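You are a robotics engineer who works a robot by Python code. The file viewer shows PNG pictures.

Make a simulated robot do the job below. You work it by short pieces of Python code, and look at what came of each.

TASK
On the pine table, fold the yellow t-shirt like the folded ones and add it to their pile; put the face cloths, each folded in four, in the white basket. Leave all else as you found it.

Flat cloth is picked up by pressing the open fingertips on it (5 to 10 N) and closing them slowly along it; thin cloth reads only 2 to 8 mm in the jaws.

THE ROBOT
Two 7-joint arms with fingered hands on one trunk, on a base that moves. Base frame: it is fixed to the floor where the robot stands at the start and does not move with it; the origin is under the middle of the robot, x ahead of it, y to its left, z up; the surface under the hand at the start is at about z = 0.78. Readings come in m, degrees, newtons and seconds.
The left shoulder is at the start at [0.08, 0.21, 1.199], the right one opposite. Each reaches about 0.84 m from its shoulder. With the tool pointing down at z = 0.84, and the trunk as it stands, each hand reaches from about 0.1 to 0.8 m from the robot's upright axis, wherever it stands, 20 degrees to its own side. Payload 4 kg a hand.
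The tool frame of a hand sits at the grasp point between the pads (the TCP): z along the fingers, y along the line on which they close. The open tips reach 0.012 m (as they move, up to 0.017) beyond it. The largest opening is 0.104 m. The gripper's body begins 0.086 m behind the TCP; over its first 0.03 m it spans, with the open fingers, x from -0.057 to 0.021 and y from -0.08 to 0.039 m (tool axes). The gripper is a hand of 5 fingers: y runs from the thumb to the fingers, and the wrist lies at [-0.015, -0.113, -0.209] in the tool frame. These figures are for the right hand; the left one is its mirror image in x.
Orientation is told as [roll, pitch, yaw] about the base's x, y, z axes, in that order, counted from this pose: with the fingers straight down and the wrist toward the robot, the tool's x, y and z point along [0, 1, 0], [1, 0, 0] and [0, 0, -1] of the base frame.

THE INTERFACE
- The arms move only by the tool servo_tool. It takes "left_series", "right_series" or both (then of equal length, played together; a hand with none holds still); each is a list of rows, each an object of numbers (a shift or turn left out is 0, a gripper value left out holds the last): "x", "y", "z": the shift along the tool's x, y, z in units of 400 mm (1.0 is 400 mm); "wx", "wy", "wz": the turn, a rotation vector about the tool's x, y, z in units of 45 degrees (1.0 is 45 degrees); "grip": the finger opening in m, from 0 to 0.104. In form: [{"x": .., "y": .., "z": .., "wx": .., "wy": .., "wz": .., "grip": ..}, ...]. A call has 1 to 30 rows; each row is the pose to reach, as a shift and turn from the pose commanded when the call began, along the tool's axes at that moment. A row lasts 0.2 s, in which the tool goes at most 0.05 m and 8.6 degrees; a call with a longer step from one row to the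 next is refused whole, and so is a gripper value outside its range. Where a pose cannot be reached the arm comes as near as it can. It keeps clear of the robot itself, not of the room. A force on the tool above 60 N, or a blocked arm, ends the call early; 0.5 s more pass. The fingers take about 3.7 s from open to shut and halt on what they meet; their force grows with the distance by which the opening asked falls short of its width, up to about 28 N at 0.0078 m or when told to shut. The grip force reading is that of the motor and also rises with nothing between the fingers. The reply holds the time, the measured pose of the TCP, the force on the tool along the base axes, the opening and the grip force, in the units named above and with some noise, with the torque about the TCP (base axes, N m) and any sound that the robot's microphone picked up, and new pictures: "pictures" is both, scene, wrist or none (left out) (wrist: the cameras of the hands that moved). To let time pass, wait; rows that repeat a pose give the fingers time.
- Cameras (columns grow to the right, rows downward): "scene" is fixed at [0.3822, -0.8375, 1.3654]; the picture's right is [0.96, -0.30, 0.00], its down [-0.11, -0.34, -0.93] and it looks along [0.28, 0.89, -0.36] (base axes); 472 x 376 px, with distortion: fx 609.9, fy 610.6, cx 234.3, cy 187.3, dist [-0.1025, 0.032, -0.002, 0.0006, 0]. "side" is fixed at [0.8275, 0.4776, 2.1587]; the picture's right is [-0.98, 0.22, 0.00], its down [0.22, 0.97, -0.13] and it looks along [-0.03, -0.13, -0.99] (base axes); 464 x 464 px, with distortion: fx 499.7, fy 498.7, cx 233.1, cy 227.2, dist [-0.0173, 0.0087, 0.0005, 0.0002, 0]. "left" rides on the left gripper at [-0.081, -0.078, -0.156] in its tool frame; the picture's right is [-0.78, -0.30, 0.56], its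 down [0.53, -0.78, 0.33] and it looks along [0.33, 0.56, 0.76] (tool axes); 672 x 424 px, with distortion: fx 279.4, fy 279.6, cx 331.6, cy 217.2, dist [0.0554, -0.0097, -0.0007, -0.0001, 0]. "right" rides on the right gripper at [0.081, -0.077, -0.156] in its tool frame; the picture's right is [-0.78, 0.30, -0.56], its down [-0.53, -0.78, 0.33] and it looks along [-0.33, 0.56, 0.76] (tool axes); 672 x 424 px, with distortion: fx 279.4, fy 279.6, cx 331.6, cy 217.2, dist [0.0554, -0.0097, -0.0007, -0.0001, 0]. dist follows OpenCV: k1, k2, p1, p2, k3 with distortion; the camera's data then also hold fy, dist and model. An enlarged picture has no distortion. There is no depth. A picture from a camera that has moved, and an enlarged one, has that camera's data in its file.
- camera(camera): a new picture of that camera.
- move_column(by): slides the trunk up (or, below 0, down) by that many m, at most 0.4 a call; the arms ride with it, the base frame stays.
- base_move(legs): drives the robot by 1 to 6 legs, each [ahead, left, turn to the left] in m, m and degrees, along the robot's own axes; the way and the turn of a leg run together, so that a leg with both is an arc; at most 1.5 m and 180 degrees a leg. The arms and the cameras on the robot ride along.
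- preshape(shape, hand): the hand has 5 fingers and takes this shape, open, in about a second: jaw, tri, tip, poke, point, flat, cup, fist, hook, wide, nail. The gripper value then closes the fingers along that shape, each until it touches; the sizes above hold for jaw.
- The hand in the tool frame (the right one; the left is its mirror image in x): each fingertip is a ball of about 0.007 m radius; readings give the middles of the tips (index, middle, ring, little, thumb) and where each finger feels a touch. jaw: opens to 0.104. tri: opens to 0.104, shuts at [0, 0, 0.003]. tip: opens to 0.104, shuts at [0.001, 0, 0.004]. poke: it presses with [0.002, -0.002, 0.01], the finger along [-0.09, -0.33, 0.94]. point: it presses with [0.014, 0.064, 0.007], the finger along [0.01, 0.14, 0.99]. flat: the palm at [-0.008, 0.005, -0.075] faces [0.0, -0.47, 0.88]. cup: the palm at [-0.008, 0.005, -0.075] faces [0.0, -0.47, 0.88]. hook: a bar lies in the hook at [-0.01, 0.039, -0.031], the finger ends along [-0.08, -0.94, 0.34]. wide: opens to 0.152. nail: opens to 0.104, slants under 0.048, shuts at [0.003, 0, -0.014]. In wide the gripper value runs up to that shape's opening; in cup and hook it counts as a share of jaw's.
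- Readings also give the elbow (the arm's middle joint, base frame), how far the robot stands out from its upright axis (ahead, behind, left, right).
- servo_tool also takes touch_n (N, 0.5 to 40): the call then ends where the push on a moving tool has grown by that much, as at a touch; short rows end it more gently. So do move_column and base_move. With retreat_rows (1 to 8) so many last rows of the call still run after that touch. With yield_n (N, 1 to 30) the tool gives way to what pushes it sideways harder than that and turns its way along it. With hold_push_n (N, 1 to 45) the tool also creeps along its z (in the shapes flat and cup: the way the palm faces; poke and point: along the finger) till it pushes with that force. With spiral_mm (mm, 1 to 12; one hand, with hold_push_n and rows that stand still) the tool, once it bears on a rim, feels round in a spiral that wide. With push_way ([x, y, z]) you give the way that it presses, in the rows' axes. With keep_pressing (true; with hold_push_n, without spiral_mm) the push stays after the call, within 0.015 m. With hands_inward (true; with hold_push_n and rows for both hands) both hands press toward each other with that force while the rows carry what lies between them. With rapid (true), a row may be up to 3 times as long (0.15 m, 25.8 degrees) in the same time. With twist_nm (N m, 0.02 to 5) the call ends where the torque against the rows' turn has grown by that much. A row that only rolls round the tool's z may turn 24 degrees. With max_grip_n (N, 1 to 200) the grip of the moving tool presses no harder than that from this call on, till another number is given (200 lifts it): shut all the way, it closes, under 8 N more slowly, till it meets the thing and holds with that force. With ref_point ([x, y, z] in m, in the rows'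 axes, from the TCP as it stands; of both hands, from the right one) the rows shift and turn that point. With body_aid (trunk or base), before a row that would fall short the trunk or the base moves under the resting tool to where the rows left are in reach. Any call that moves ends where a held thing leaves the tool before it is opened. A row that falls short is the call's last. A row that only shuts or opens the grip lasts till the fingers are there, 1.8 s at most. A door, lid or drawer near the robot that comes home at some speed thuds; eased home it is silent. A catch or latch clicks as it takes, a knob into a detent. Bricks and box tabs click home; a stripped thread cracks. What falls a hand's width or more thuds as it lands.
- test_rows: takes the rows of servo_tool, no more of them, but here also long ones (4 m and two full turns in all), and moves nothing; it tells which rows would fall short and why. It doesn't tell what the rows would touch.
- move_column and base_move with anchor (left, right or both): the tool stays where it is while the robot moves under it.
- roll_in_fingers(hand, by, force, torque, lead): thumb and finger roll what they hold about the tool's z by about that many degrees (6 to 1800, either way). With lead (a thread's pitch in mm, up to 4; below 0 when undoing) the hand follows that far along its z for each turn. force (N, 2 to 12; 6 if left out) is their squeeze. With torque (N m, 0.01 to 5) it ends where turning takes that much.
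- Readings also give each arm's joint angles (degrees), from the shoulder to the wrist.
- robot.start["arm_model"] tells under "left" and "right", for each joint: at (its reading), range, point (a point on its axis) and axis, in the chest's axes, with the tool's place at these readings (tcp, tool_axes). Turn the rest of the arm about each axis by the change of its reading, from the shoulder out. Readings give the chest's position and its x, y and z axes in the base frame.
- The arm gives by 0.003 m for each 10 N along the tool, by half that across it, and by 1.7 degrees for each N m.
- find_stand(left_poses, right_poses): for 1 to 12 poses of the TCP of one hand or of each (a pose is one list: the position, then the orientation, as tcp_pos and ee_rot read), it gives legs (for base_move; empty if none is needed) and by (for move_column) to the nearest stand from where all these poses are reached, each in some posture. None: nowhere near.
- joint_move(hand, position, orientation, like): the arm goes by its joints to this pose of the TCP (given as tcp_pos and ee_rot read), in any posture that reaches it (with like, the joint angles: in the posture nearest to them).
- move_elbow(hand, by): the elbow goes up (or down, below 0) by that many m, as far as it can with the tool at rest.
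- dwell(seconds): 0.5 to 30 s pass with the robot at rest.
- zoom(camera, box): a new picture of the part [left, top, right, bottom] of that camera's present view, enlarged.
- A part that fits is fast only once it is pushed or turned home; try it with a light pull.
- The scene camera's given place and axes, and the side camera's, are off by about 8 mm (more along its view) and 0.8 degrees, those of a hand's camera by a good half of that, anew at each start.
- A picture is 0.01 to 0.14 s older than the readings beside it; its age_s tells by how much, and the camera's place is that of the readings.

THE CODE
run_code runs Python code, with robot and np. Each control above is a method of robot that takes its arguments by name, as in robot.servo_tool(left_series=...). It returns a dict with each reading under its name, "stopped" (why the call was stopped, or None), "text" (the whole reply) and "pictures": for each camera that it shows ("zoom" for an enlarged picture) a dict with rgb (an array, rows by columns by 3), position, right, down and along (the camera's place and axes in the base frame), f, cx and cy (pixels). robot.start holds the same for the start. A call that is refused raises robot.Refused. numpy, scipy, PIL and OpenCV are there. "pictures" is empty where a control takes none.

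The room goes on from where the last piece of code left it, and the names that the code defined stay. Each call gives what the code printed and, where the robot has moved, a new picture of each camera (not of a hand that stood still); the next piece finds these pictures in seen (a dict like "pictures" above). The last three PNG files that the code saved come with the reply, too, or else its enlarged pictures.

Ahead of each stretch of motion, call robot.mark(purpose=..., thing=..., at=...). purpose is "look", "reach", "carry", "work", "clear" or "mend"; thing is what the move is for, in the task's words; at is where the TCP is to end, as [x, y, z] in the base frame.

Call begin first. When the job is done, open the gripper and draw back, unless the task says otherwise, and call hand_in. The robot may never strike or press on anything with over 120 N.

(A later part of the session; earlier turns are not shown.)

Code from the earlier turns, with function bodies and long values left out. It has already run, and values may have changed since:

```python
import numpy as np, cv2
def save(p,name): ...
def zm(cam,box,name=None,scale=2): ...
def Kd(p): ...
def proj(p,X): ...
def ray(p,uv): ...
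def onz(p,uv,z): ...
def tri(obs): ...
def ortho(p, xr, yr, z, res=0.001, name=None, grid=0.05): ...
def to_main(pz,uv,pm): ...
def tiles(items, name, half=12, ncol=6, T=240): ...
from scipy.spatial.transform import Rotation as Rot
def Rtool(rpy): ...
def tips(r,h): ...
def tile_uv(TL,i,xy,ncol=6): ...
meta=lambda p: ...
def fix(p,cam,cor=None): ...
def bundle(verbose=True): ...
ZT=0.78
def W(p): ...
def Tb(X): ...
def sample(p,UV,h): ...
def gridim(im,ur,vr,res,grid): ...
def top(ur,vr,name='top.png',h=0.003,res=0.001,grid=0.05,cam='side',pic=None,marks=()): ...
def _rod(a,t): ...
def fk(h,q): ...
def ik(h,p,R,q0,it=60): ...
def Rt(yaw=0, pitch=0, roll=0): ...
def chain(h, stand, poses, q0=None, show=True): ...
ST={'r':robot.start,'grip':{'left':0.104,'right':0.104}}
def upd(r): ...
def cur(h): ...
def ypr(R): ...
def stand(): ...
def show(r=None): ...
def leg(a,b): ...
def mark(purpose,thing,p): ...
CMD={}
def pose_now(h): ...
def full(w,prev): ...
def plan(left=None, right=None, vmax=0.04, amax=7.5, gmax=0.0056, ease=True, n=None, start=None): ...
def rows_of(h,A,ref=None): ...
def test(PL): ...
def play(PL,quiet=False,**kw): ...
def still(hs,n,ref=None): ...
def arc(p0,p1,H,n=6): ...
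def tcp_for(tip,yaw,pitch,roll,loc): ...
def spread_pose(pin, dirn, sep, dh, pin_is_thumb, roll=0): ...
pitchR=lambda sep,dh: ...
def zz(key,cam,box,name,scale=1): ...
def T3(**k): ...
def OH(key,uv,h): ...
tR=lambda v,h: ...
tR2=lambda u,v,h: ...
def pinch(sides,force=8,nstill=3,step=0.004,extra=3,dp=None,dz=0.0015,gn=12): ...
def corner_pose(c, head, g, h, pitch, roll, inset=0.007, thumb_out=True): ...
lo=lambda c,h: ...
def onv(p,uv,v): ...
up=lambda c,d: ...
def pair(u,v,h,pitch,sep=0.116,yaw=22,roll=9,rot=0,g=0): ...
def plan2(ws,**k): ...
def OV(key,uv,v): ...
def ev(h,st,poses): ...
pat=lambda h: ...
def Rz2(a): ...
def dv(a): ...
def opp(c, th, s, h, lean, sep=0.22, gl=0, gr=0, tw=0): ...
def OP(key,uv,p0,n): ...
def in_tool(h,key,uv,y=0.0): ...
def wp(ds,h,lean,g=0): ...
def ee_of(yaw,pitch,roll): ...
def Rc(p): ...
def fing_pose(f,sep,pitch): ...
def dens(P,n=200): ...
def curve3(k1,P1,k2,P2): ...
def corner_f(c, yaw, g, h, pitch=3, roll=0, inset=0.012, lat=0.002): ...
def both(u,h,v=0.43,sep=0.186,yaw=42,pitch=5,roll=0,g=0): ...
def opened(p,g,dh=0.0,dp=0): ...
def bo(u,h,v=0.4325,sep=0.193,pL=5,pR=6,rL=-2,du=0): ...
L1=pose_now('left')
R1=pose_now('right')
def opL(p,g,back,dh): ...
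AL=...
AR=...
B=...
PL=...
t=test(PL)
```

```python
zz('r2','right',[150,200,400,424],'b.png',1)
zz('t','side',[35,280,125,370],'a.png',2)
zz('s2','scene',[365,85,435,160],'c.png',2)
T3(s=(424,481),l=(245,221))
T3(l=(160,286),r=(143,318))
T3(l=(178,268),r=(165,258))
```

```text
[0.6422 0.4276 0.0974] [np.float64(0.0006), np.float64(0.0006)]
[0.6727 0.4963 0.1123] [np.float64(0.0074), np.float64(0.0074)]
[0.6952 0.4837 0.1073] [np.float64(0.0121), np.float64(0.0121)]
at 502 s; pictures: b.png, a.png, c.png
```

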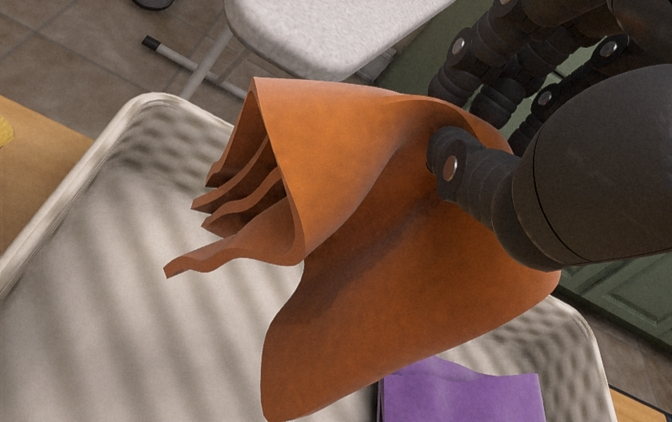

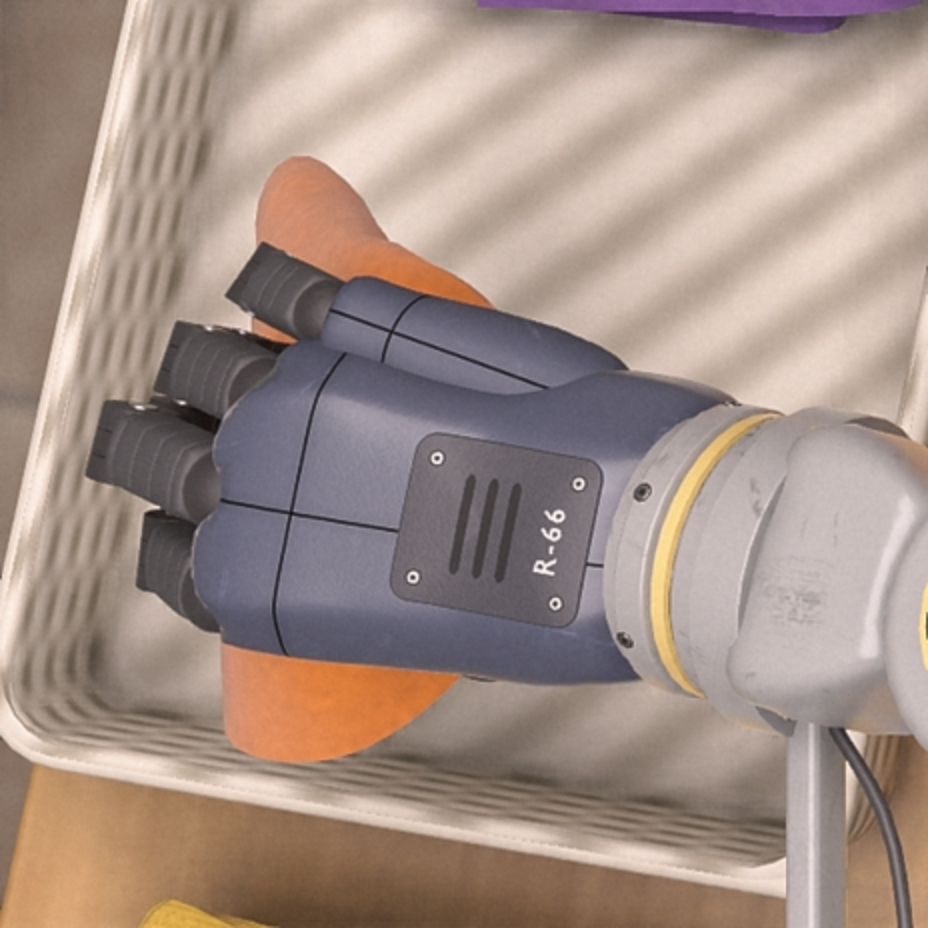

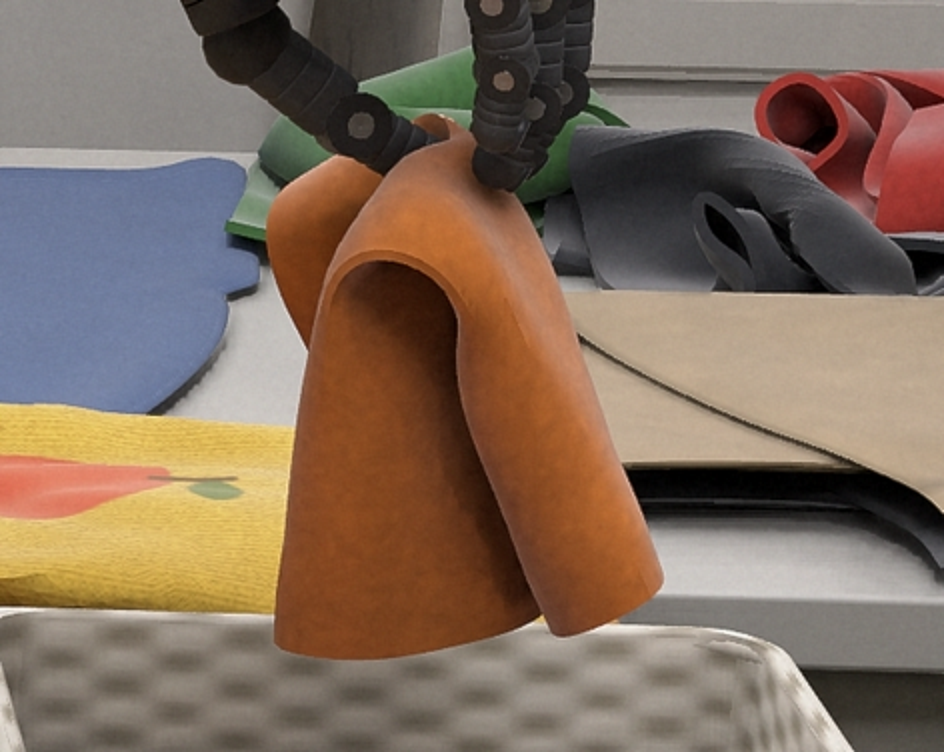

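```python
PL=plan(right=[(0.737,0.446,0.224,0,23,0,0)],vmax=0.025)
t=test(PL)
if 'every row' in t['text']:
    r=play(PL,quiet=True,max_grip_n=12)
    r=upd(robot.move_column(by=-0.07))
    PL=plan(right=[(0.742,0.446,0.132,0,24,0,0),(0.722,0.446,0.124,0,25,0,0),(0.695,0.446,0.117,0,28,0,0)],vmax=0.014)
    t=test(PL)
    if 'every row' in t['text']:
        r=play(PL,max_grip_n=12)
    zz('r','right',[150,170,420,424],'b.png',1)
    zz('t','side',[30,280,120,370],'a.png',2)
    zz('s','scene',[360,115,450,200],'c.png',2)
```

```text
rows 5 | every row is in reach
right fingertips at the last pose, as now bent (base frame): [[1.292, 0.457, 1.005], [1.287, 0.44, 1.006], [1.275, 0.428, 1.007], [1.266, 0.414, 1.02], [1.272, 0.458, 1.0]]
rows 8 | every row is in reach
right fingertips at the last pose, as now bent (base frame): [[1.252, 0.474, 0.898], [1.248, 0.456, 0.899], [1.235, 0.444, 0.9], [1.225, 0.431, 0.912], [1.232, 0.474, 0.892]]
stopped: None | t 507.5
left uvh [0.3698 0.6589 0.0603] ypr [-55.1   5.   -8. ] F [2.7 0.3 0. ] gap 0.0339 gf 0.0 q [-97.4, -46.7, 88.7, 89.4, 85.5, -68.9, -56.1] elb [0.03 0.83 0.25]
right uvh [0.6942 0.4452 0.1151] ypr [-0.1 27.4  0.1] F [ 2.6  1.4 -0.2] gap 0.0131 gf 11.8 q [-2.0, 58.6, -72.4, 45.3, -9.3, -48.5, 81.5] elb [0.31 0.19 0.29]
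  > right joints allow a turn about the tool's z of: [40.0, -40.0]
stand [-0.032  0.398  3.4    1.235]
at 508 s; pictures: scene, right, left, side, b.png, a.png, c.png
```

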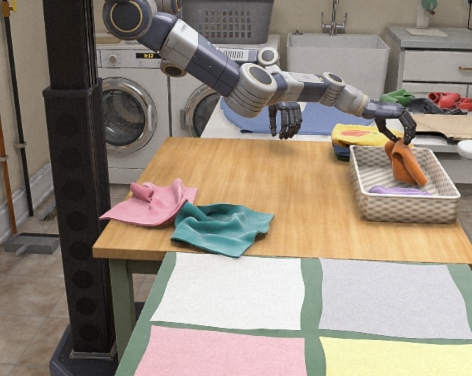

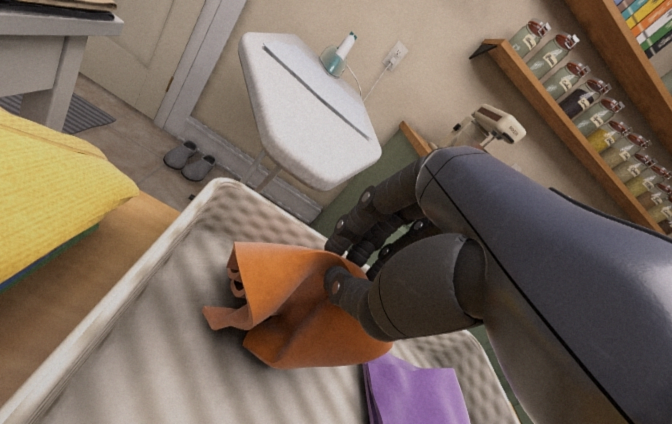

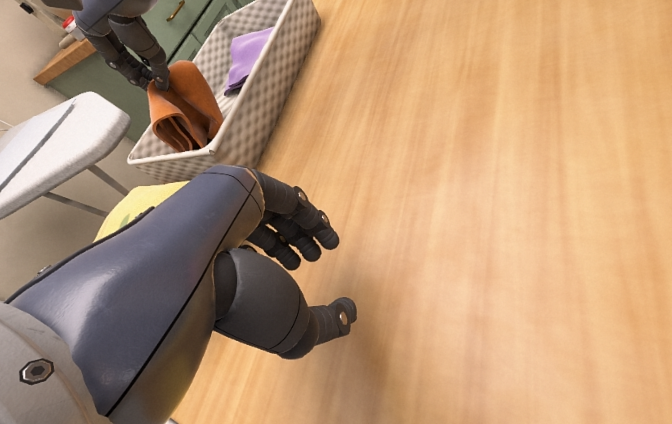

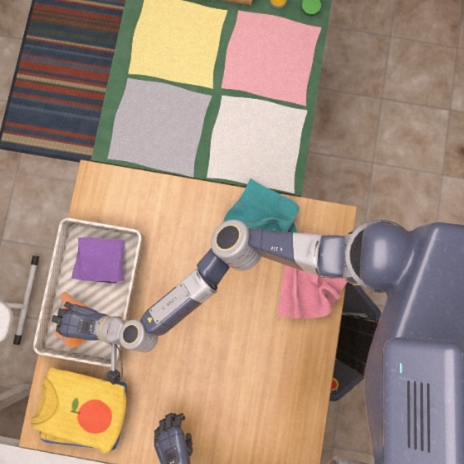

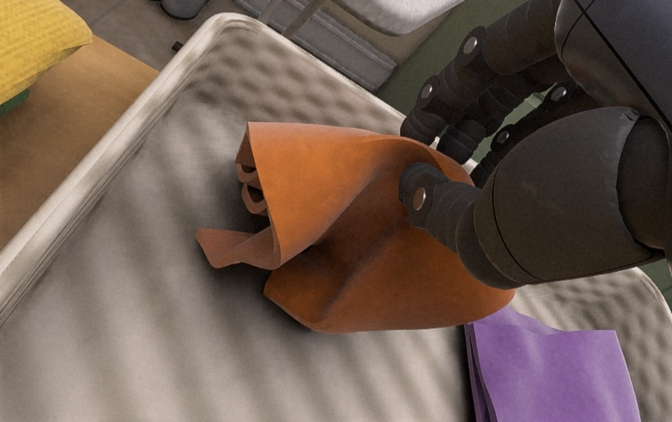

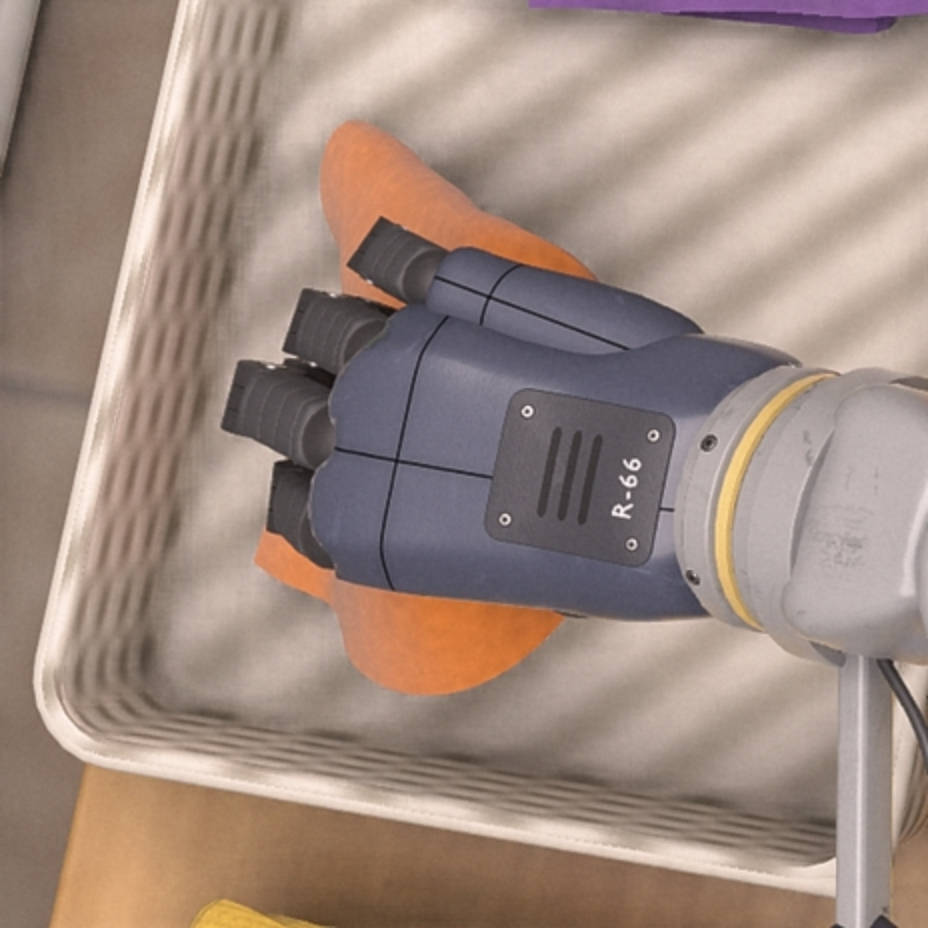

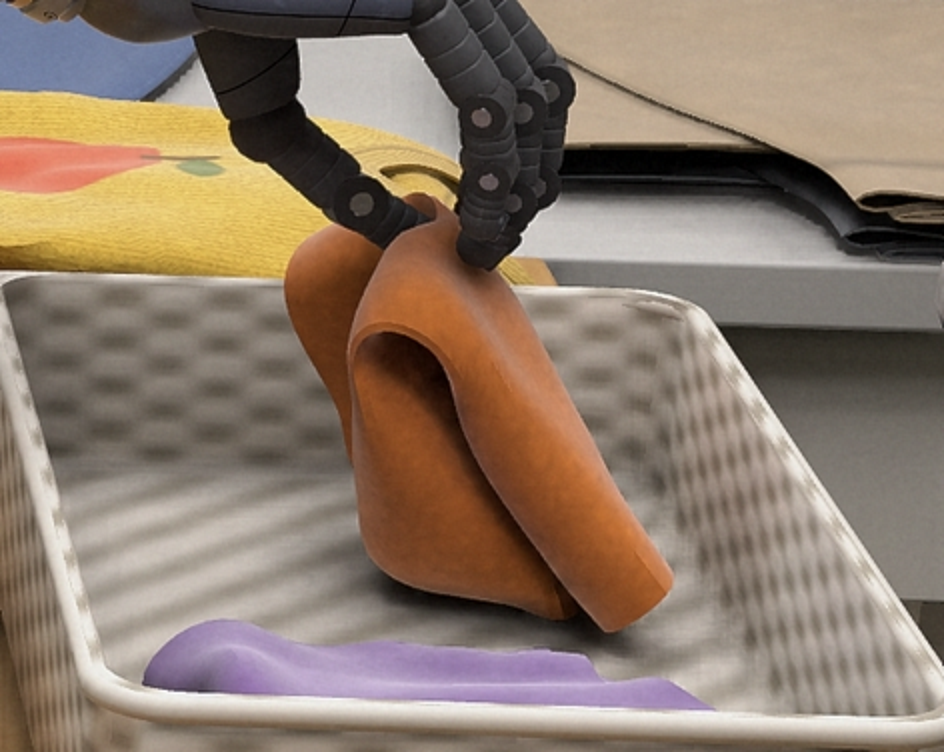

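```python
for n,uv in (('spine end',(265,290)),('knee',(320,332)),('open corner',(197,232)),('open edge',(213,267)),('c2',(243,195)),('c3',(240,170))): print(n,OH('r',uv,0.012).round(3),OH('r',uv,0.025).round(3))
for n,uv in (('knee',(385,575)),('mid',(490,602)),('end',(560,620)),('top spine end',(610,632)),('top spine end2',(672,585))): print(n,OH('s',uv,0.010).round(3),OH('s',uv,0.025).round(3))
print(OH('t',(350,122),0.025).round(3),OH('t',(256,565),0.012).round(3))
zz('l','left',[120,50,250,170],'a.png',1)
zz('r','right',[180,225,330,385],'b.png',1)
```

```text
spine end [0.694 0.453 0.012] [0.685 0.458 0.025]
knee [0.686 0.422 0.012] [0.678 0.429 0.025]
open corner [0.706 0.492 0.012] [0.697 0.494 0.025]
open edge [0.694 0.479 0.012] [0.685 0.482 0.025]
c2 [0.736 0.479 0.012] [0.725 0.482 0.025]
c3 [0.75  0.486 0.012] [0.737 0.488 0.025]
knee [0.69  0.439 0.01 ] [0.682 0.399 0.025]
mid [0.718 0.419 0.01 ] [0.709 0.379 0.025]
end [0.736 0.406 0.01 ] [0.727 0.367 0.025]
top spine end [0.749 0.397 0.01 ] [0.74  0.358 0.025]
top spine end2 [0.775 0.439 0.01 ] [0.765 0.398 0.025]
[0.758 0.374 0.025] [0.763 0.492 0.012]
at 508 s; pictures: a.png, b.png
```

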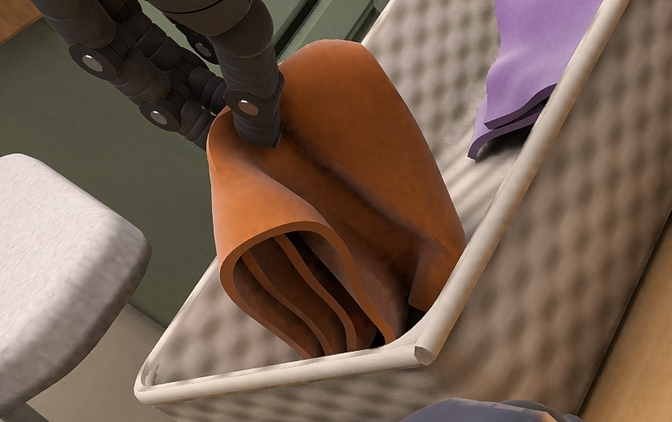

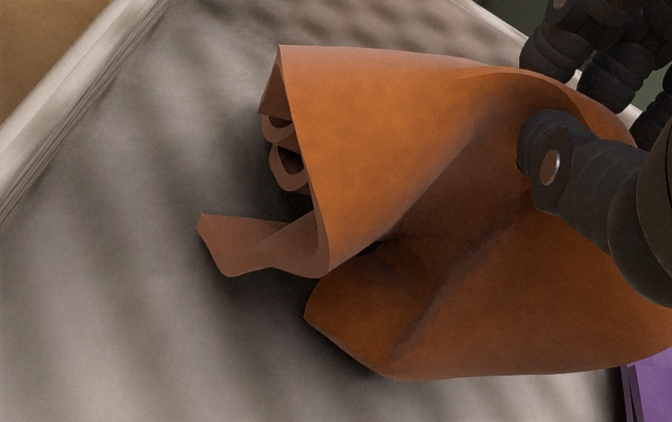

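```python
mark('mend','orange face cloth',(0.715,0.405,0.15))
PL=plan(right=[(0.70,0.44,0.148,0,20,0,0),(0.712,0.408,0.155,0,4,0,0)],vmax=0.02,amax=6)
t=test(PL)
if 'every row' in t['text']:
    r=play(PL,max_grip_n=12)
    zz('r','right',[150,190,420,424],'b.png',1)
    zz('l','left',[120,20,280,170],'a.png',1)
    zz('s','scene',[360,105,450,200],'c.png',2)
```

```text
rows 7 | every row is in reach
right fingertips at the last pose, as now bent (base frame): [[1.254, 0.433, 0.933], [1.25, 0.415, 0.933], [1.238, 0.403, 0.937], [1.233, 0.388, 0.95], [1.233, 0.434, 0.934]]
stopped: None | t 510.3
left uvh [0.3698 0.6589 0.0602] ypr [-55.1   5.   -8. ] F [2.7 0.2 0.1] gap 0.0339 gf 0.0 q [-97.4, -46.7, 88.7, 89.5, 85.5, -68.9, -56.1] elb [0.03 0.83 0.25]
right uvh [0.7117 0.4079 0.1557] ypr [0.2 4.4 0.1] F [0.4 0.3 1.6] gap 0.0118 gf 12.2 q [-4.0, 72.1, -60.7, 31.2, 29.5, -55.4, 42.7] elb [0.34 0.21 0.35]
  > right joints allow a turn about the tool's z of: [30.0, -50.0]
stand [-0.032  0.398  3.4    1.235]
at 511 s; pictures: scene, right, side, b.png, a.png, c.png
```

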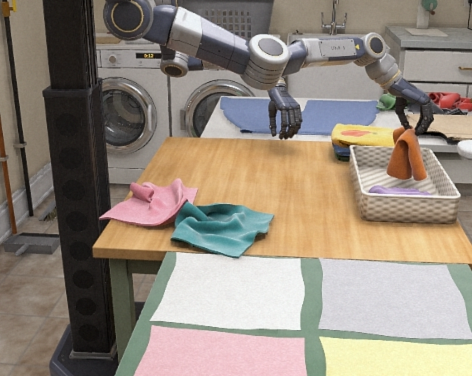

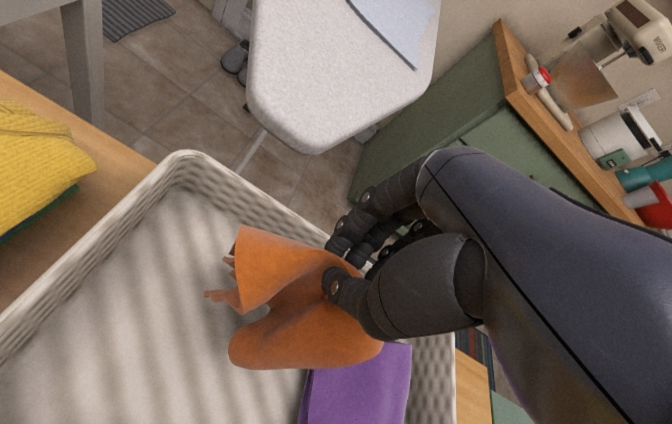

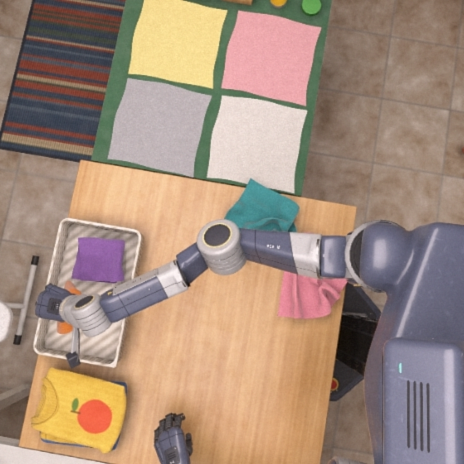

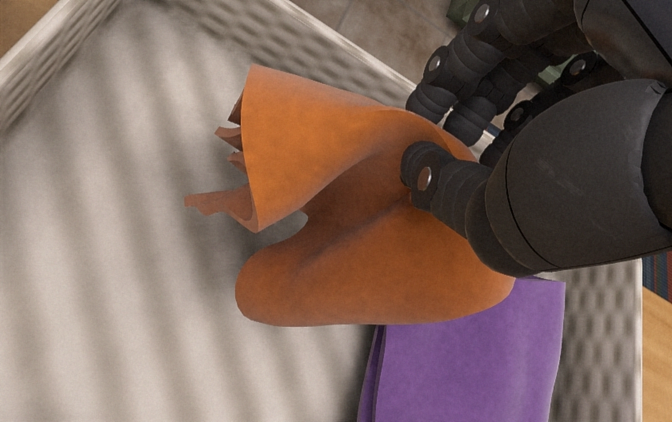

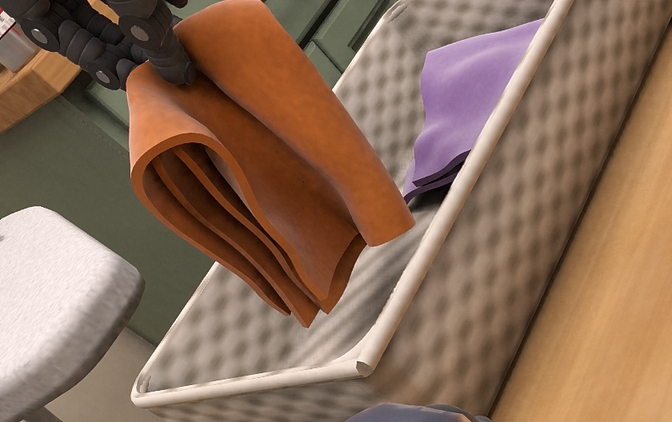

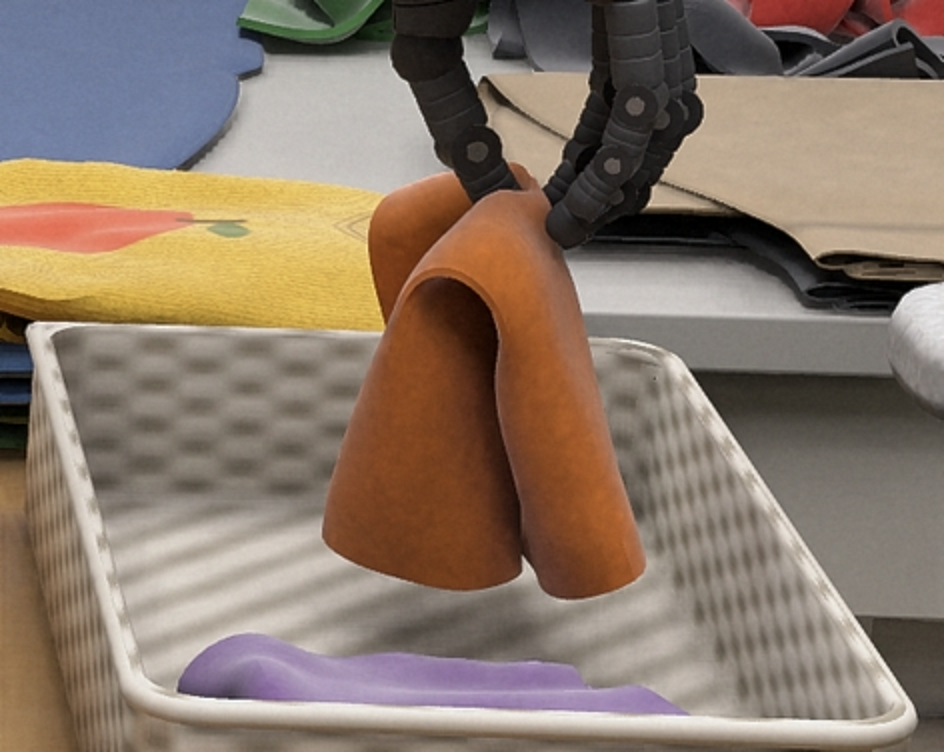

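```python
print('thumb-half spine end'); T3(l=(414,222),s=(323,540)); T3(l=(370,246),r=(262,250))
print('ply1 corner'); T3(l=(326,313),r=(185,202))
print('ply2 corner'); T3(l=(316,303),r=(228,160))
print('ply3 corner'); T3(l=(307,327),r=(215,132))
print('ply4 corner'); T3(l=(290,315),r=(229,119))
print('curl apex'); T3(l=(360,237),r=(307,217))
zz('t','side',[30,270,110,350],'a.png',2)
zz('l2','left',[175,90,235,145],'b.png',1)
zz('r2','right',[190,230,310,380],'c.png',1)
```

```text
thumb-half spine end
[0.6579 0.4019 0.0408] [np.float64(0.001), np.float64(0.001)]
[0.6854 0.4146 0.0419] [np.float64(0.0005), np.float64(0.0005)]
ply1 corner
[0.6921 0.4586 0.0404] [np.float64(0.0043), np.float64(0.0043)]
ply2 corner
[0.7165 0.448  0.0384] [np.float64(0.0011), np.float64(0.0011)]
ply3 corner
[0.7279 0.4587 0.0315] [np.float64(0.0004), np.float64(0.0004)]
ply4 corner
[0.7334 0.4569 0.0407] [np.float64(0.0003), np.float64(0.0003)]
curl apex
[0.7086 0.3996 0.0397] [np.float64(0.0003), np.float64(0.0003)]
at 512 s; pictures: a.png, b.png, c.png
```

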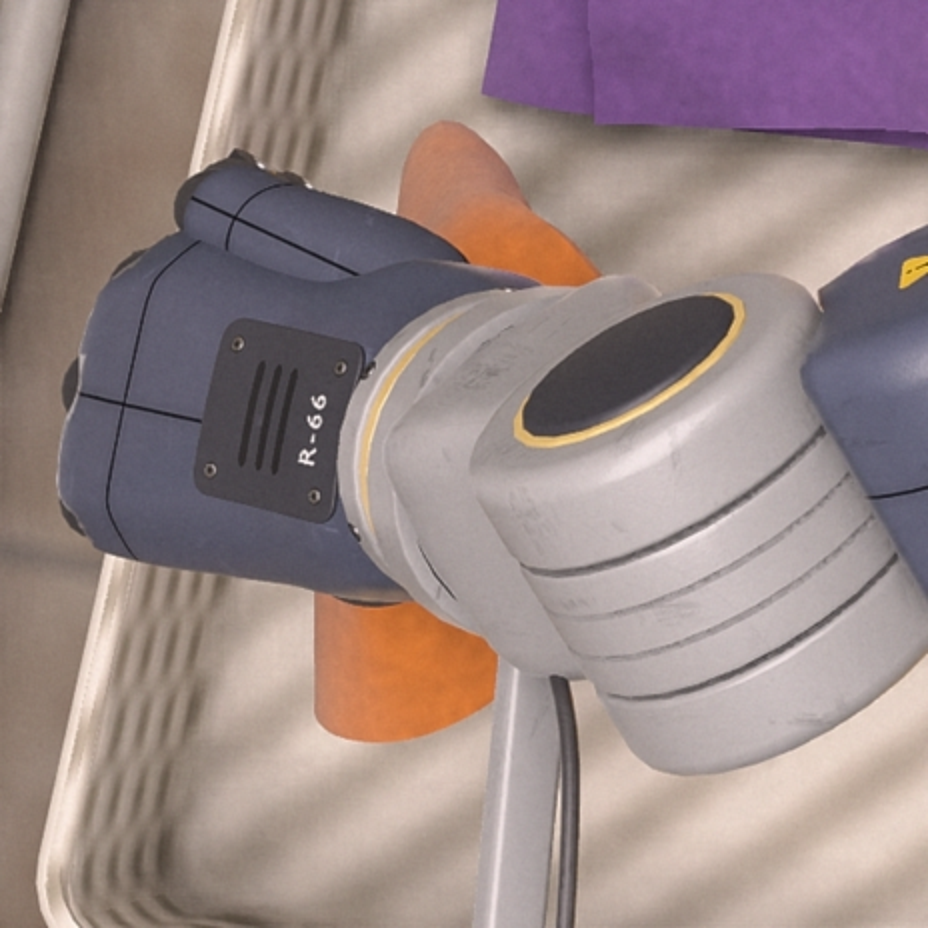

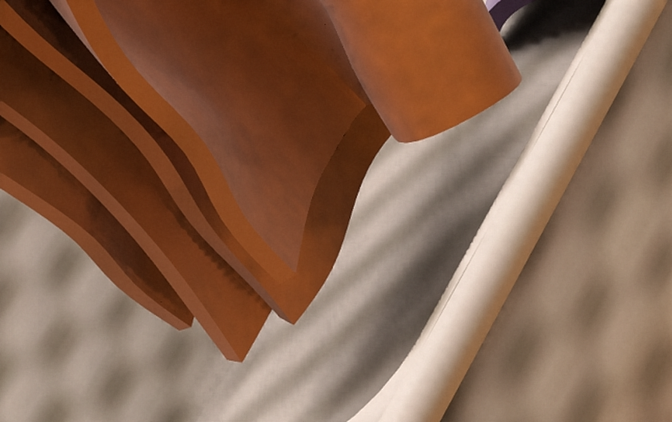

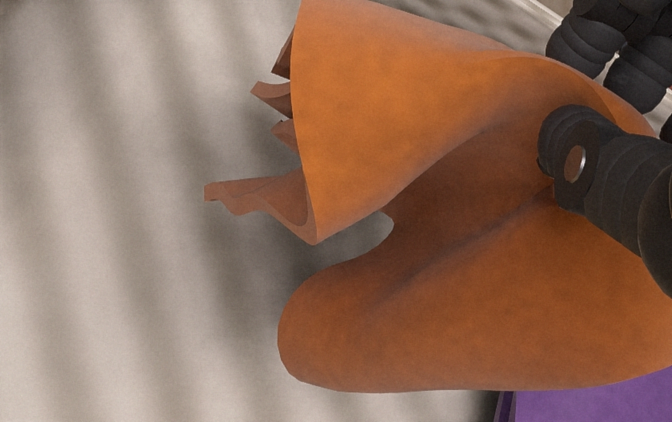

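```python
PL=plan2([((0.42,0.66,0.15,-40,3,-30,0.05),(0.70,0.41,0.18,0,4,0,0)),
          ((0.54,0.61,0.185,-12,0,-66,0.066),(0.67,0.413,0.20,0,3,0,0)),
          ((0.63,0.535,0.178,0,0,-80,0.072),(0.645,0.415,0.205,0,2,0,0))],vmax=0.035)
t=test(PL)
PL2=plan(left=[(0.64,0.452,0.175,0,0,-80,0.072)],start={'left':PL['left'][-1]},n=4)
t2=test({'left':np.vstack([PL['left'],PL2['left']]),'right':np.vstack([PL['right']]+[PL['right'][-1:]]*4)})
```

```text
rows 15 | left hand would fall short: row 3, 4, 5, 6, 7, 8, 9, 10, 11, 12, 13, 14, 15 (row 3: joint 1 at its end (1 is at the shoulder); short by 0.015 m and 4.0 degrees; another posture of the arm reaches the last pose; with body_aid the robot looks for a place from which the rows are in reach)
left fingertips at the last pose, as now bent (base frame): [[1.232, 0.566, 0.964], [1.234, 0.569, 0.948], [1.237, 0.575, 0.932], [1.245, 0.587, 0.919], [1.188, 0.586, 0.959]]
right fingertips at the last pose, as now bent (base frame): [[1.195, 0.464, 0.983], [1.189, 0.448, 0.983], [1.178, 0.435, 0.986], [1.173, 0.42, 0.999], [1.174, 0.467, 0.984]]
rows 19 | left hand would fall short: row 3, 4, 5, 6, 7, 8, 9, 10, 11, 12, 13, 14, 15, 16, 17, 18, 19 (row 3: joint 1 at its end (1 is at the shoulder); short by 0.015 m and 4.0 degrees; another posture of the arm reaches the last pose; with body_aid the robot looks for a place from which the rows are in reach)
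left fingertips at the last pose, as now bent (base frame): [[1.21, 0.485, 0.961], [1.211, 0.488, 0.945], [1.215, 0.494, 0.929], [1.222, 0.507, 0.916], [1.166, 0.506, 0.955]]
right fingertips at the last pose, as now bent (base frame): [[1.195, 0.464, 0.983], [1.189, 0.448, 0.983], [1.178, 0.435, 0.986], [1.173, 0.42, 0.999], [1.174, 0.467, 0.984]]
at 512 s; pictures: scene, side
```

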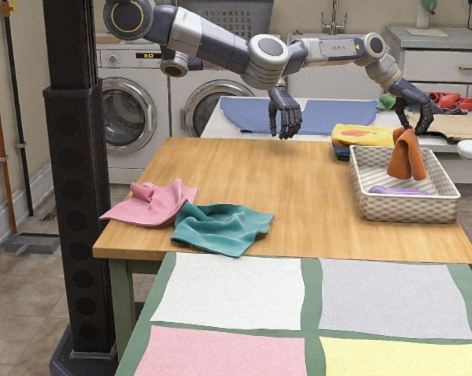

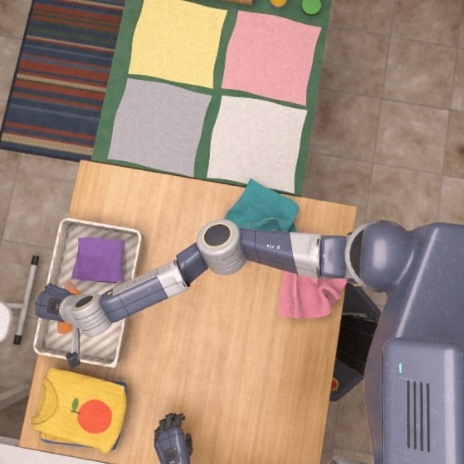

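```python
PLa=plan(left=[(0.39,0.67,0.19,-58,5,-12,0.05)],vmax=0.04)
t=test(PLa)
s=stand()
qa=chain('left',s,[(0.39,0.67,0.19,-58,5,-12)],q0=ST['r']['left_joint angles'])[0][0]
for q0 in ([30,40,-30,70,60,-70,-10],[20,25,10,70,70,-90,-10],[-20,50,40,60,90,-80,-10]):
    qb=chain('left',s,[(0.52,0.62,0.19,-10,0,-68)],q0=q0)[0][0]
```

```text
rows 6 | every row is in reach
left fingertips at the last pose, as now bent (base frame): [[1.039, 0.771, 0.97], [1.055, 0.773, 0.966], [1.073, 0.775, 0.967], [1.09, 0.777, 0.976], [1.037, 0.82, 0.965]]
left (0.39, 0.67, 0.19, -58, 5, -12) err 0.015 margin 0 [-107.  -61.  104.   89.   99.  -82.  -45.] elb [0.08 0.87 0.31] wr [0.36 0.82 0.38]
left (0.52, 0.62, 0.19, -10, 0, -68) err 0.000 margin 34 [ 42.  41. -33.  57.  93. -81.  -7.] elb [0.16 0.75 0.22] wr [0.44 0.84 0.25]
left (0.52, 0.62, 0.19, -10, 0, -68) err 0.000 margin 31 [ 36.  40. -22.  57.  86. -84.  -7.] elb [0.16 0.73 0.21] wr [0.44 0.84 0.25]
left (0.52, 0.62, 0.19, -10, 0, -68) err 0.000 margin 28 [ 32.  39. -13.  57.  80. -87.  -8.] elb [0.17 0.71 0.21] wr [0.44 0.84 0.25]
at 512 s; pictures: scene, side
```

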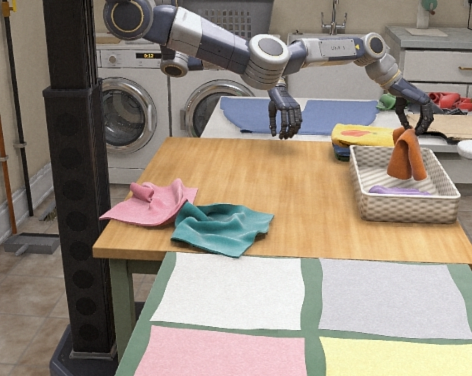

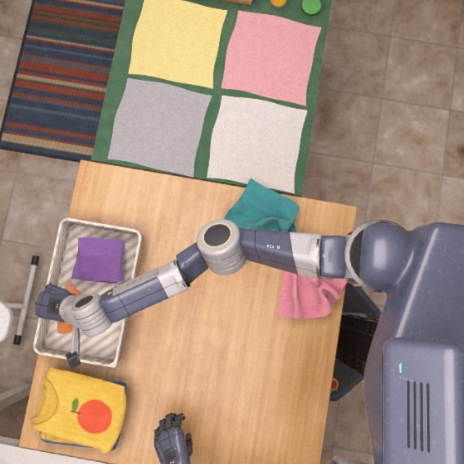

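```python
Rs=Rot.from_euler('z',s[2],degrees=True).as_matrix(); o=np.array([s[0],s[1],s[3]-ZT])
def trace(h,qa,qb,n=8):
    for f in np.linspace(0,1,n+1):
        p,R,pts,_=fk(h,np.array(qa)*(1-f)+np.array(qb)*f); print(round(f,2),(Rs@p+o).round(3),ypr(Rs@R).round(0),'elb',(Rs@pts[3]+o).round(2),'wr',(Rs@pts[5]+o).round(2))
qb=chain('left',s,[(0.45,0.64,0.21,-20,0,-55)],q0=[30,35,-10,70,70,-90,-10])[0][0]
trace('left',ST['r']['left_joint angles'],qb)
trace('left',qa,qb)
```

```text
left (0.45, 0.64, 0.21, -20, 0, -55) err 0.000 margin 29 [ 58.  46. -52.  72.  97. -86.  -7.] elb [0.12 0.8  0.24] wr [0.4  0.85 0.32]
0.0 [0.368 0.661 0.063] [-55.   5.  -8.] elb [0.03 0.83 0.25] wr [0.33 0.79 0.26]
0.12 [0.277 0.598 0.002] [-42.   5. -31.] elb [-0.03  0.78  0.21] wr [0.26 0.77 0.16]
0.25 [0.247 0.501 0.005] [-34.   7. -51.] elb [-0.05  0.71  0.18] wr [0.24 0.71 0.11]
0.38 [0.276 0.42  0.053] [-28.  11. -67.] elb [-0.04  0.65  0.16] wr [0.26 0.65 0.1 ]
0.5 [0.334 0.384 0.122] [-25.  17. -75.] elb [0.01 0.61 0.16] wr [0.31 0.62 0.13]
0.62 [0.394 0.396 0.187] [-25.  21. -76.] elb [0.07 0.61 0.16] wr [0.37 0.63 0.18]
0.75 [0.439 0.447 0.227] [-26.  21. -71.] elb [0.12 0.66 0.17] wr [0.42 0.68 0.24]
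0.88 [0.461 0.529 0.233] [-26.  14. -63.] elb [0.14 0.73 0.2 ] wr [0.43 0.76 0.29]
1.0 [0.45 0.64 0.21] [-20.   0. -55.] elb [0.12 0.8  0.24] wr [0.4  0.85 0.32]
0.0 [0.388 0.681 0.19 ] [-56.   5. -12.] elb [0.08 0.87 0.31] wr [0.36 0.82 0.38]
0.12 [0.282 0.667 0.082] [-41.   0. -37.] elb [-0.01  0.83  0.26] wr [0.29 0.85 0.24]
0.25 [0.22 0.58 0.04] [-32.  -1. -59.] elb [-0.06  0.76  0.21] wr [0.22 0.8  0.14]
0.38 [0.228 0.479 0.059] [-27.   2. -76.] elb [-0.07  0.68  0.18] wr [0.22 0.72 0.09]
0.5 [0.286 0.415 0.116] [-24.   9. -86.] elb [-0.02  0.62  0.16] wr [0.27 0.65 0.1 ]
0.62 [0.357 0.406 0.183] [-24.  17. -87.] elb [0.05 0.61 0.15] wr [0.34 0.64 0.15]
0.75 [0.416 0.444 0.229] [-26.  19. -79.] elb [0.11 0.64 0.17] wr [0.4  0.68 0.21]
0.88 [0.451 0.522 0.238] [-26.  14. -67.] elb [0.14 0.72 0.19] wr [0.43 0.76 0.28]
1.0 [0.45 0.64 0.21] [-20.   0. -55.] elb [0.12 0.8  0.24] wr [0.4  0.85 0.32]
at 512 s; pictures: none, as the robot has not moved
```

```python
mark('mend','orange face cloth',(0.64,0.452,0.175))
PL=plan(left=[(0.39,0.67,0.19,-58,5,-12,0.068)],right=[(0.645,0.415,0.205,0,2,0,0)],vmax=0.03)
t=test(PL)
if 'every row' in t['text']:
    r=play(PL,max_grip_n=12)
    qb=chain('left',stand(),[(0.47,0.63,0.205,-15,0,-62)],q0=[25,30,0,70,70,-90,-10])[0][0]
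    try:
        r=upd(robot.joint_move(hand='left',position=list(map(float,W((0.47,0.63,0.205)))),orientation=list(map(float,ee_of(-15,0,-62))),like=list(map(float,qb)))); show(r)
        CMD.pop('left',None)
    except robot.Refused as e: print('refused',e)
    zz('l','left',[230,40,470,260],'a.png',1)
    zz('r','right',[170,190,420,424],'b.png',1)
    zz('s','scene',[335,70,435,175],'c.png',2)
```

```text
rows 9 | every row is in reach
left fingertips at the last pose, as now bent (base frame): [[1.039, 0.771, 0.97], [1.055, 0.773, 0.966], [1.073, 0.775, 0.967], [1.09, 0.777, 0.976], [1.037, 0.82, 0.965]]
right fingertips at the last pose, as now bent (base frame): [[1.195, 0.464, 0.983], [1.189, 0.448, 0.983], [1.178, 0.435, 0.986], [1.173, 0.42, 0.999], [1.174, 0.467, 0.984]]
stopped: None | t 514.1
left uvh [0.3889 0.6702 0.19  ] ypr [-57.7   5.3 -11.5] F [0.3 1.7 0.7] gap 0.0669 gf 0.1 q [-106.0, -66.5, 98.5, 91.0, 104.6, -76.6, -46.0] elb [0.08 0.88 0.33]
right uvh [0.6448 0.4148 0.2055] ypr [ 0.1  2.1 -0.4] F [ 3.1  1.3 -0.1] gap 0.0091 gf 11.9 q [3.9, 71.0, -62.8, 56.5, 29.2, -74.3, 49.5] elb [0.34 0.17 0.35]
  > left joints allow a turn about the tool's z of: [0.0, -70.0]
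  > right joints allow a turn about the tool's z of: [60.0, -80.0]
stand [-0.032  0.398  3.4    1.234]
left (0.47, 0.63, 0.205, -15, 0, -62) err 0.000 margin 29 [ 52.  41. -41.  69.  92. -86.  -5.] elb [0.13 0.77 0.22] wr [0.41 0.84 0.29]
stopped: None | t 520.8
left uvh [0.4699 0.6302 0.2042] ypr [-14.8  -0.  -62.3] F [ 1.  -1.3  0.7] gap 0.0669 gf 0.0 q [54.7, 41.3, -45.3, 69.7, 95.1, -84.2, -4.5] elb [0.12 0.78 0.22]
right uvh [0.6452 0.415  0.2053] ypr [ 0.1  2.  -0.4] F [ 1.9 -0.2  0.4] gap 0.0086 gf 12.3 q [3.8, 70.9, -62.8, 56.4, 29.2, -74.1, 49.6] elb [0.34 0.17 0.35]
stand [-0.032  0.398  3.4    1.235]
at 521 s; pictures: scene, right, left, side, a.png, b.png, c.png
```

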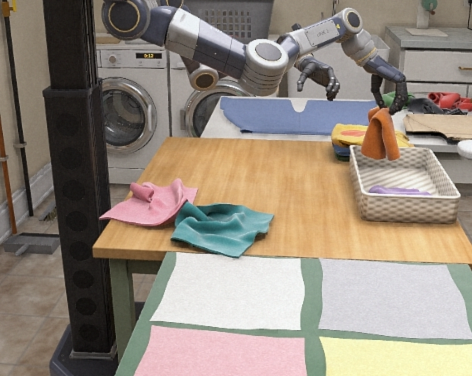

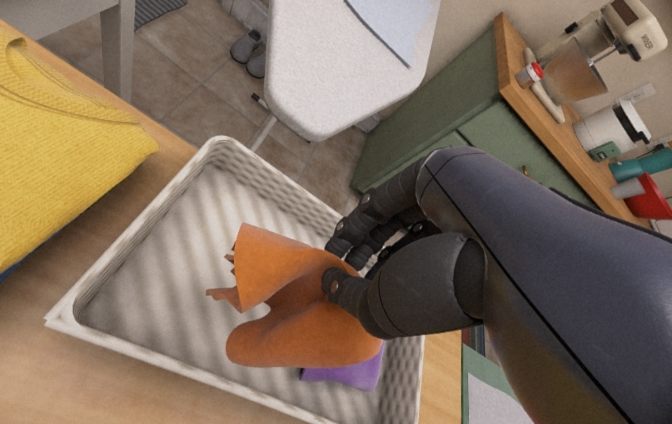

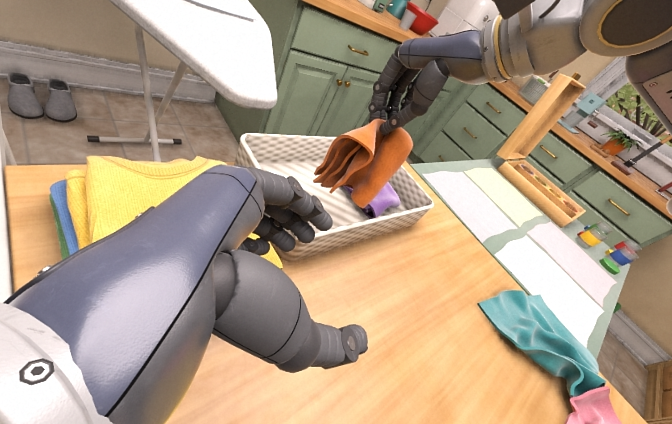

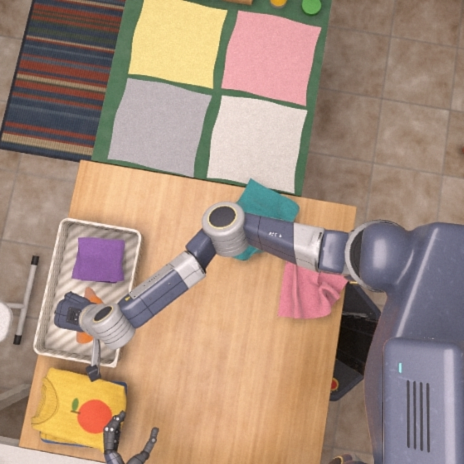

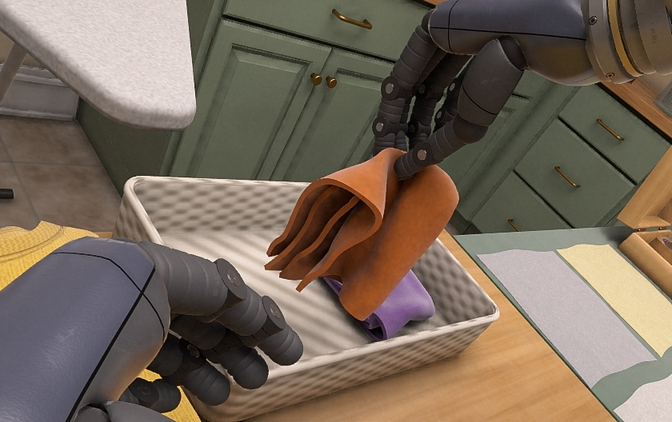

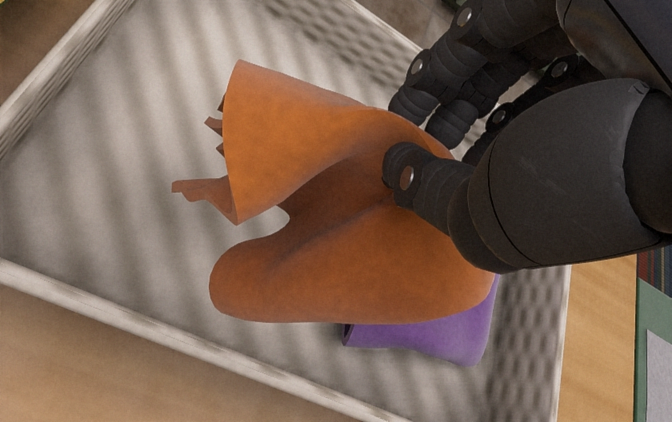

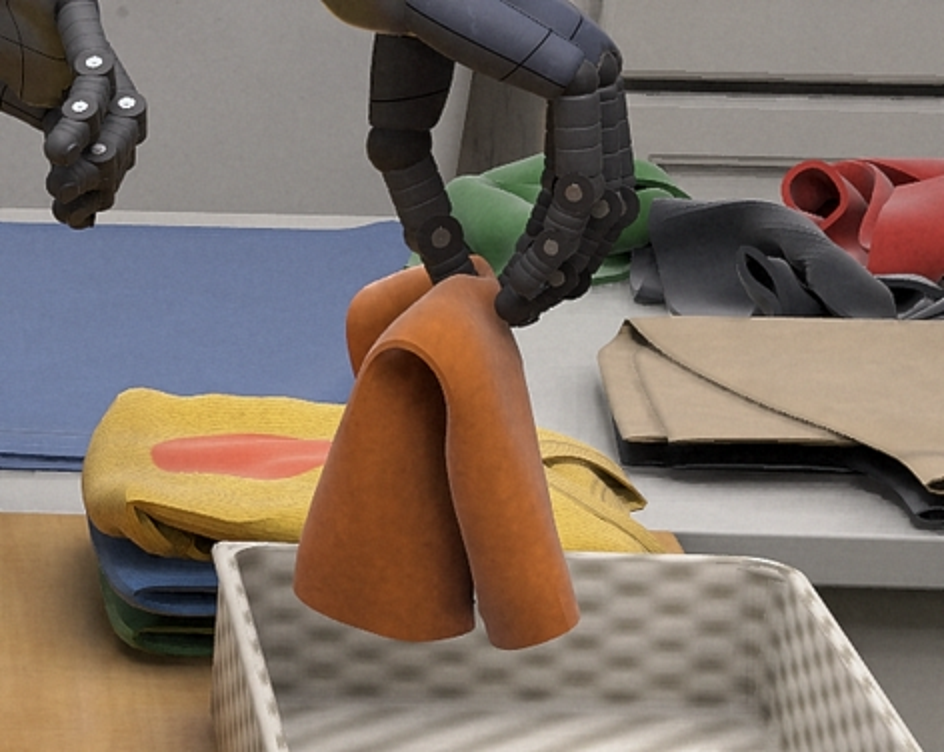

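```python
n_=T3(l=(379,226),r=(238,222)); f_=T3(l=(306,191),r=(239,62)); T3(l=(350,185),r=(225,130))
cu=(n_[0]+f_[0])/2; print(cu)
PL=plan(left=[(0.58,0.575,0.19,-3,0,-76,0.072),(cu-0.002,0.52,0.178,0,0,-80,0.072),(cu,0.452,0.172,0,0,-80,0.072)],vmax=0.035)
t=test(PL)
```

```text
[0.6046 0.4514 0.1778] [np.float64(0.0002), np.float64(0.0002)]
[0.6579 0.4741 0.164 ] [np.float64(0.0002), np.float64(0.0002)]
[0.6249 0.4722 0.1928] [np.float64(0.0028), np.float64(0.0028)]
0.6312586822037245
rows 10 | every row is in reach
left fingertips at the last pose, as now bent (base frame): [[1.216, 0.482, 0.957], [1.219, 0.484, 0.941], [1.221, 0.491, 0.925], [1.228, 0.504, 0.913], [1.142, 0.515, 0.952]]
at 521 s; pictures: scene, side
```

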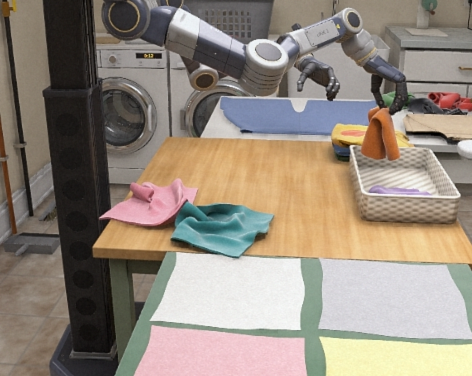

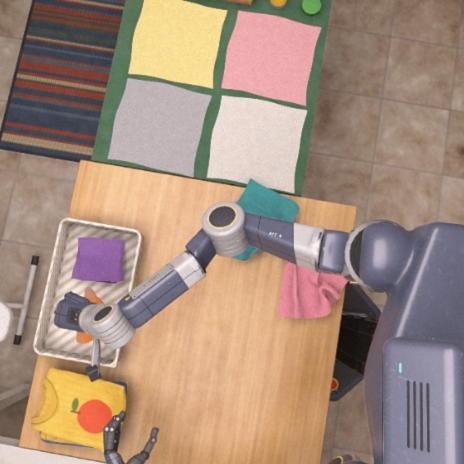

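```python
PL=plan(left=[(0.57,0.575,0.188,0,0,-76,0.072),(0.624,0.515,0.174,7,0,-80,0.072),(0.635,0.447,0.168,8,0,-80,0.072)],vmax=0.035)
last=PL['left'][-1]; C=[]
gs=list(np.arange(0.0665,0.012,-0.0055))+[0,0,0]
for i,g in enumerate(gs):
    q=last.copy(); q[6]=g; f=min(1,(i+1)/10); q[0]+=0.006*f; q[3]-=5*f; C.append(q)
t=test(PL)
if 'every row' in t['text']:
    r=play(PL,quiet=True)
    zz('l0','left',[230,140,470,380],'a.png',1)
    r=play({'left':np.array(C)},max_grip_n=10)
    zz('r','right',[170,190,420,424],'b.png',1)
    zz('s','scene',[335,70,435,175],'c.png',2)
```

```text
rows 10 | every row is in reach
left fingertips at the last pose, as now bent (base frame): [[1.22, 0.481, 0.953], [1.222, 0.484, 0.937], [1.224, 0.49, 0.921], [1.229, 0.504, 0.909], [1.142, 0.504, 0.948]]
stopped: None | t 528.2
left uvh [0.6415 0.4477 0.1684] ypr [  3.4   0.4 -80.3] F [ 3.5 -1.8  1.1] gap 0.0 gf 9.8 q [13.7, 43.0, -32.2, 40.9, 111.4, -44.9, -13.3] elb [0.22 0.68 0.22]
right uvh [0.6451 0.4144 0.2052] ypr [ 0.1  2.  -0.4] F [ 2.9  0.3 -0.9] gap 0.0085 gf 12.1 q [3.9, 70.9, -62.8, 56.5, 29.2, -74.3, 49.6] elb [0.34 0.17 0.35]
  > left_mean force: [2.57, -3.02, 1.13]
  > right_mean force: [2.8, -0.86, -0.89]
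  > left joints allow a turn about the tool's z of: [30.0, -90.0]
stand [-0.032  0.398  3.4    1.235]
at 528 s; pictures: scene, left, side, a.png, b.png, c.png
```

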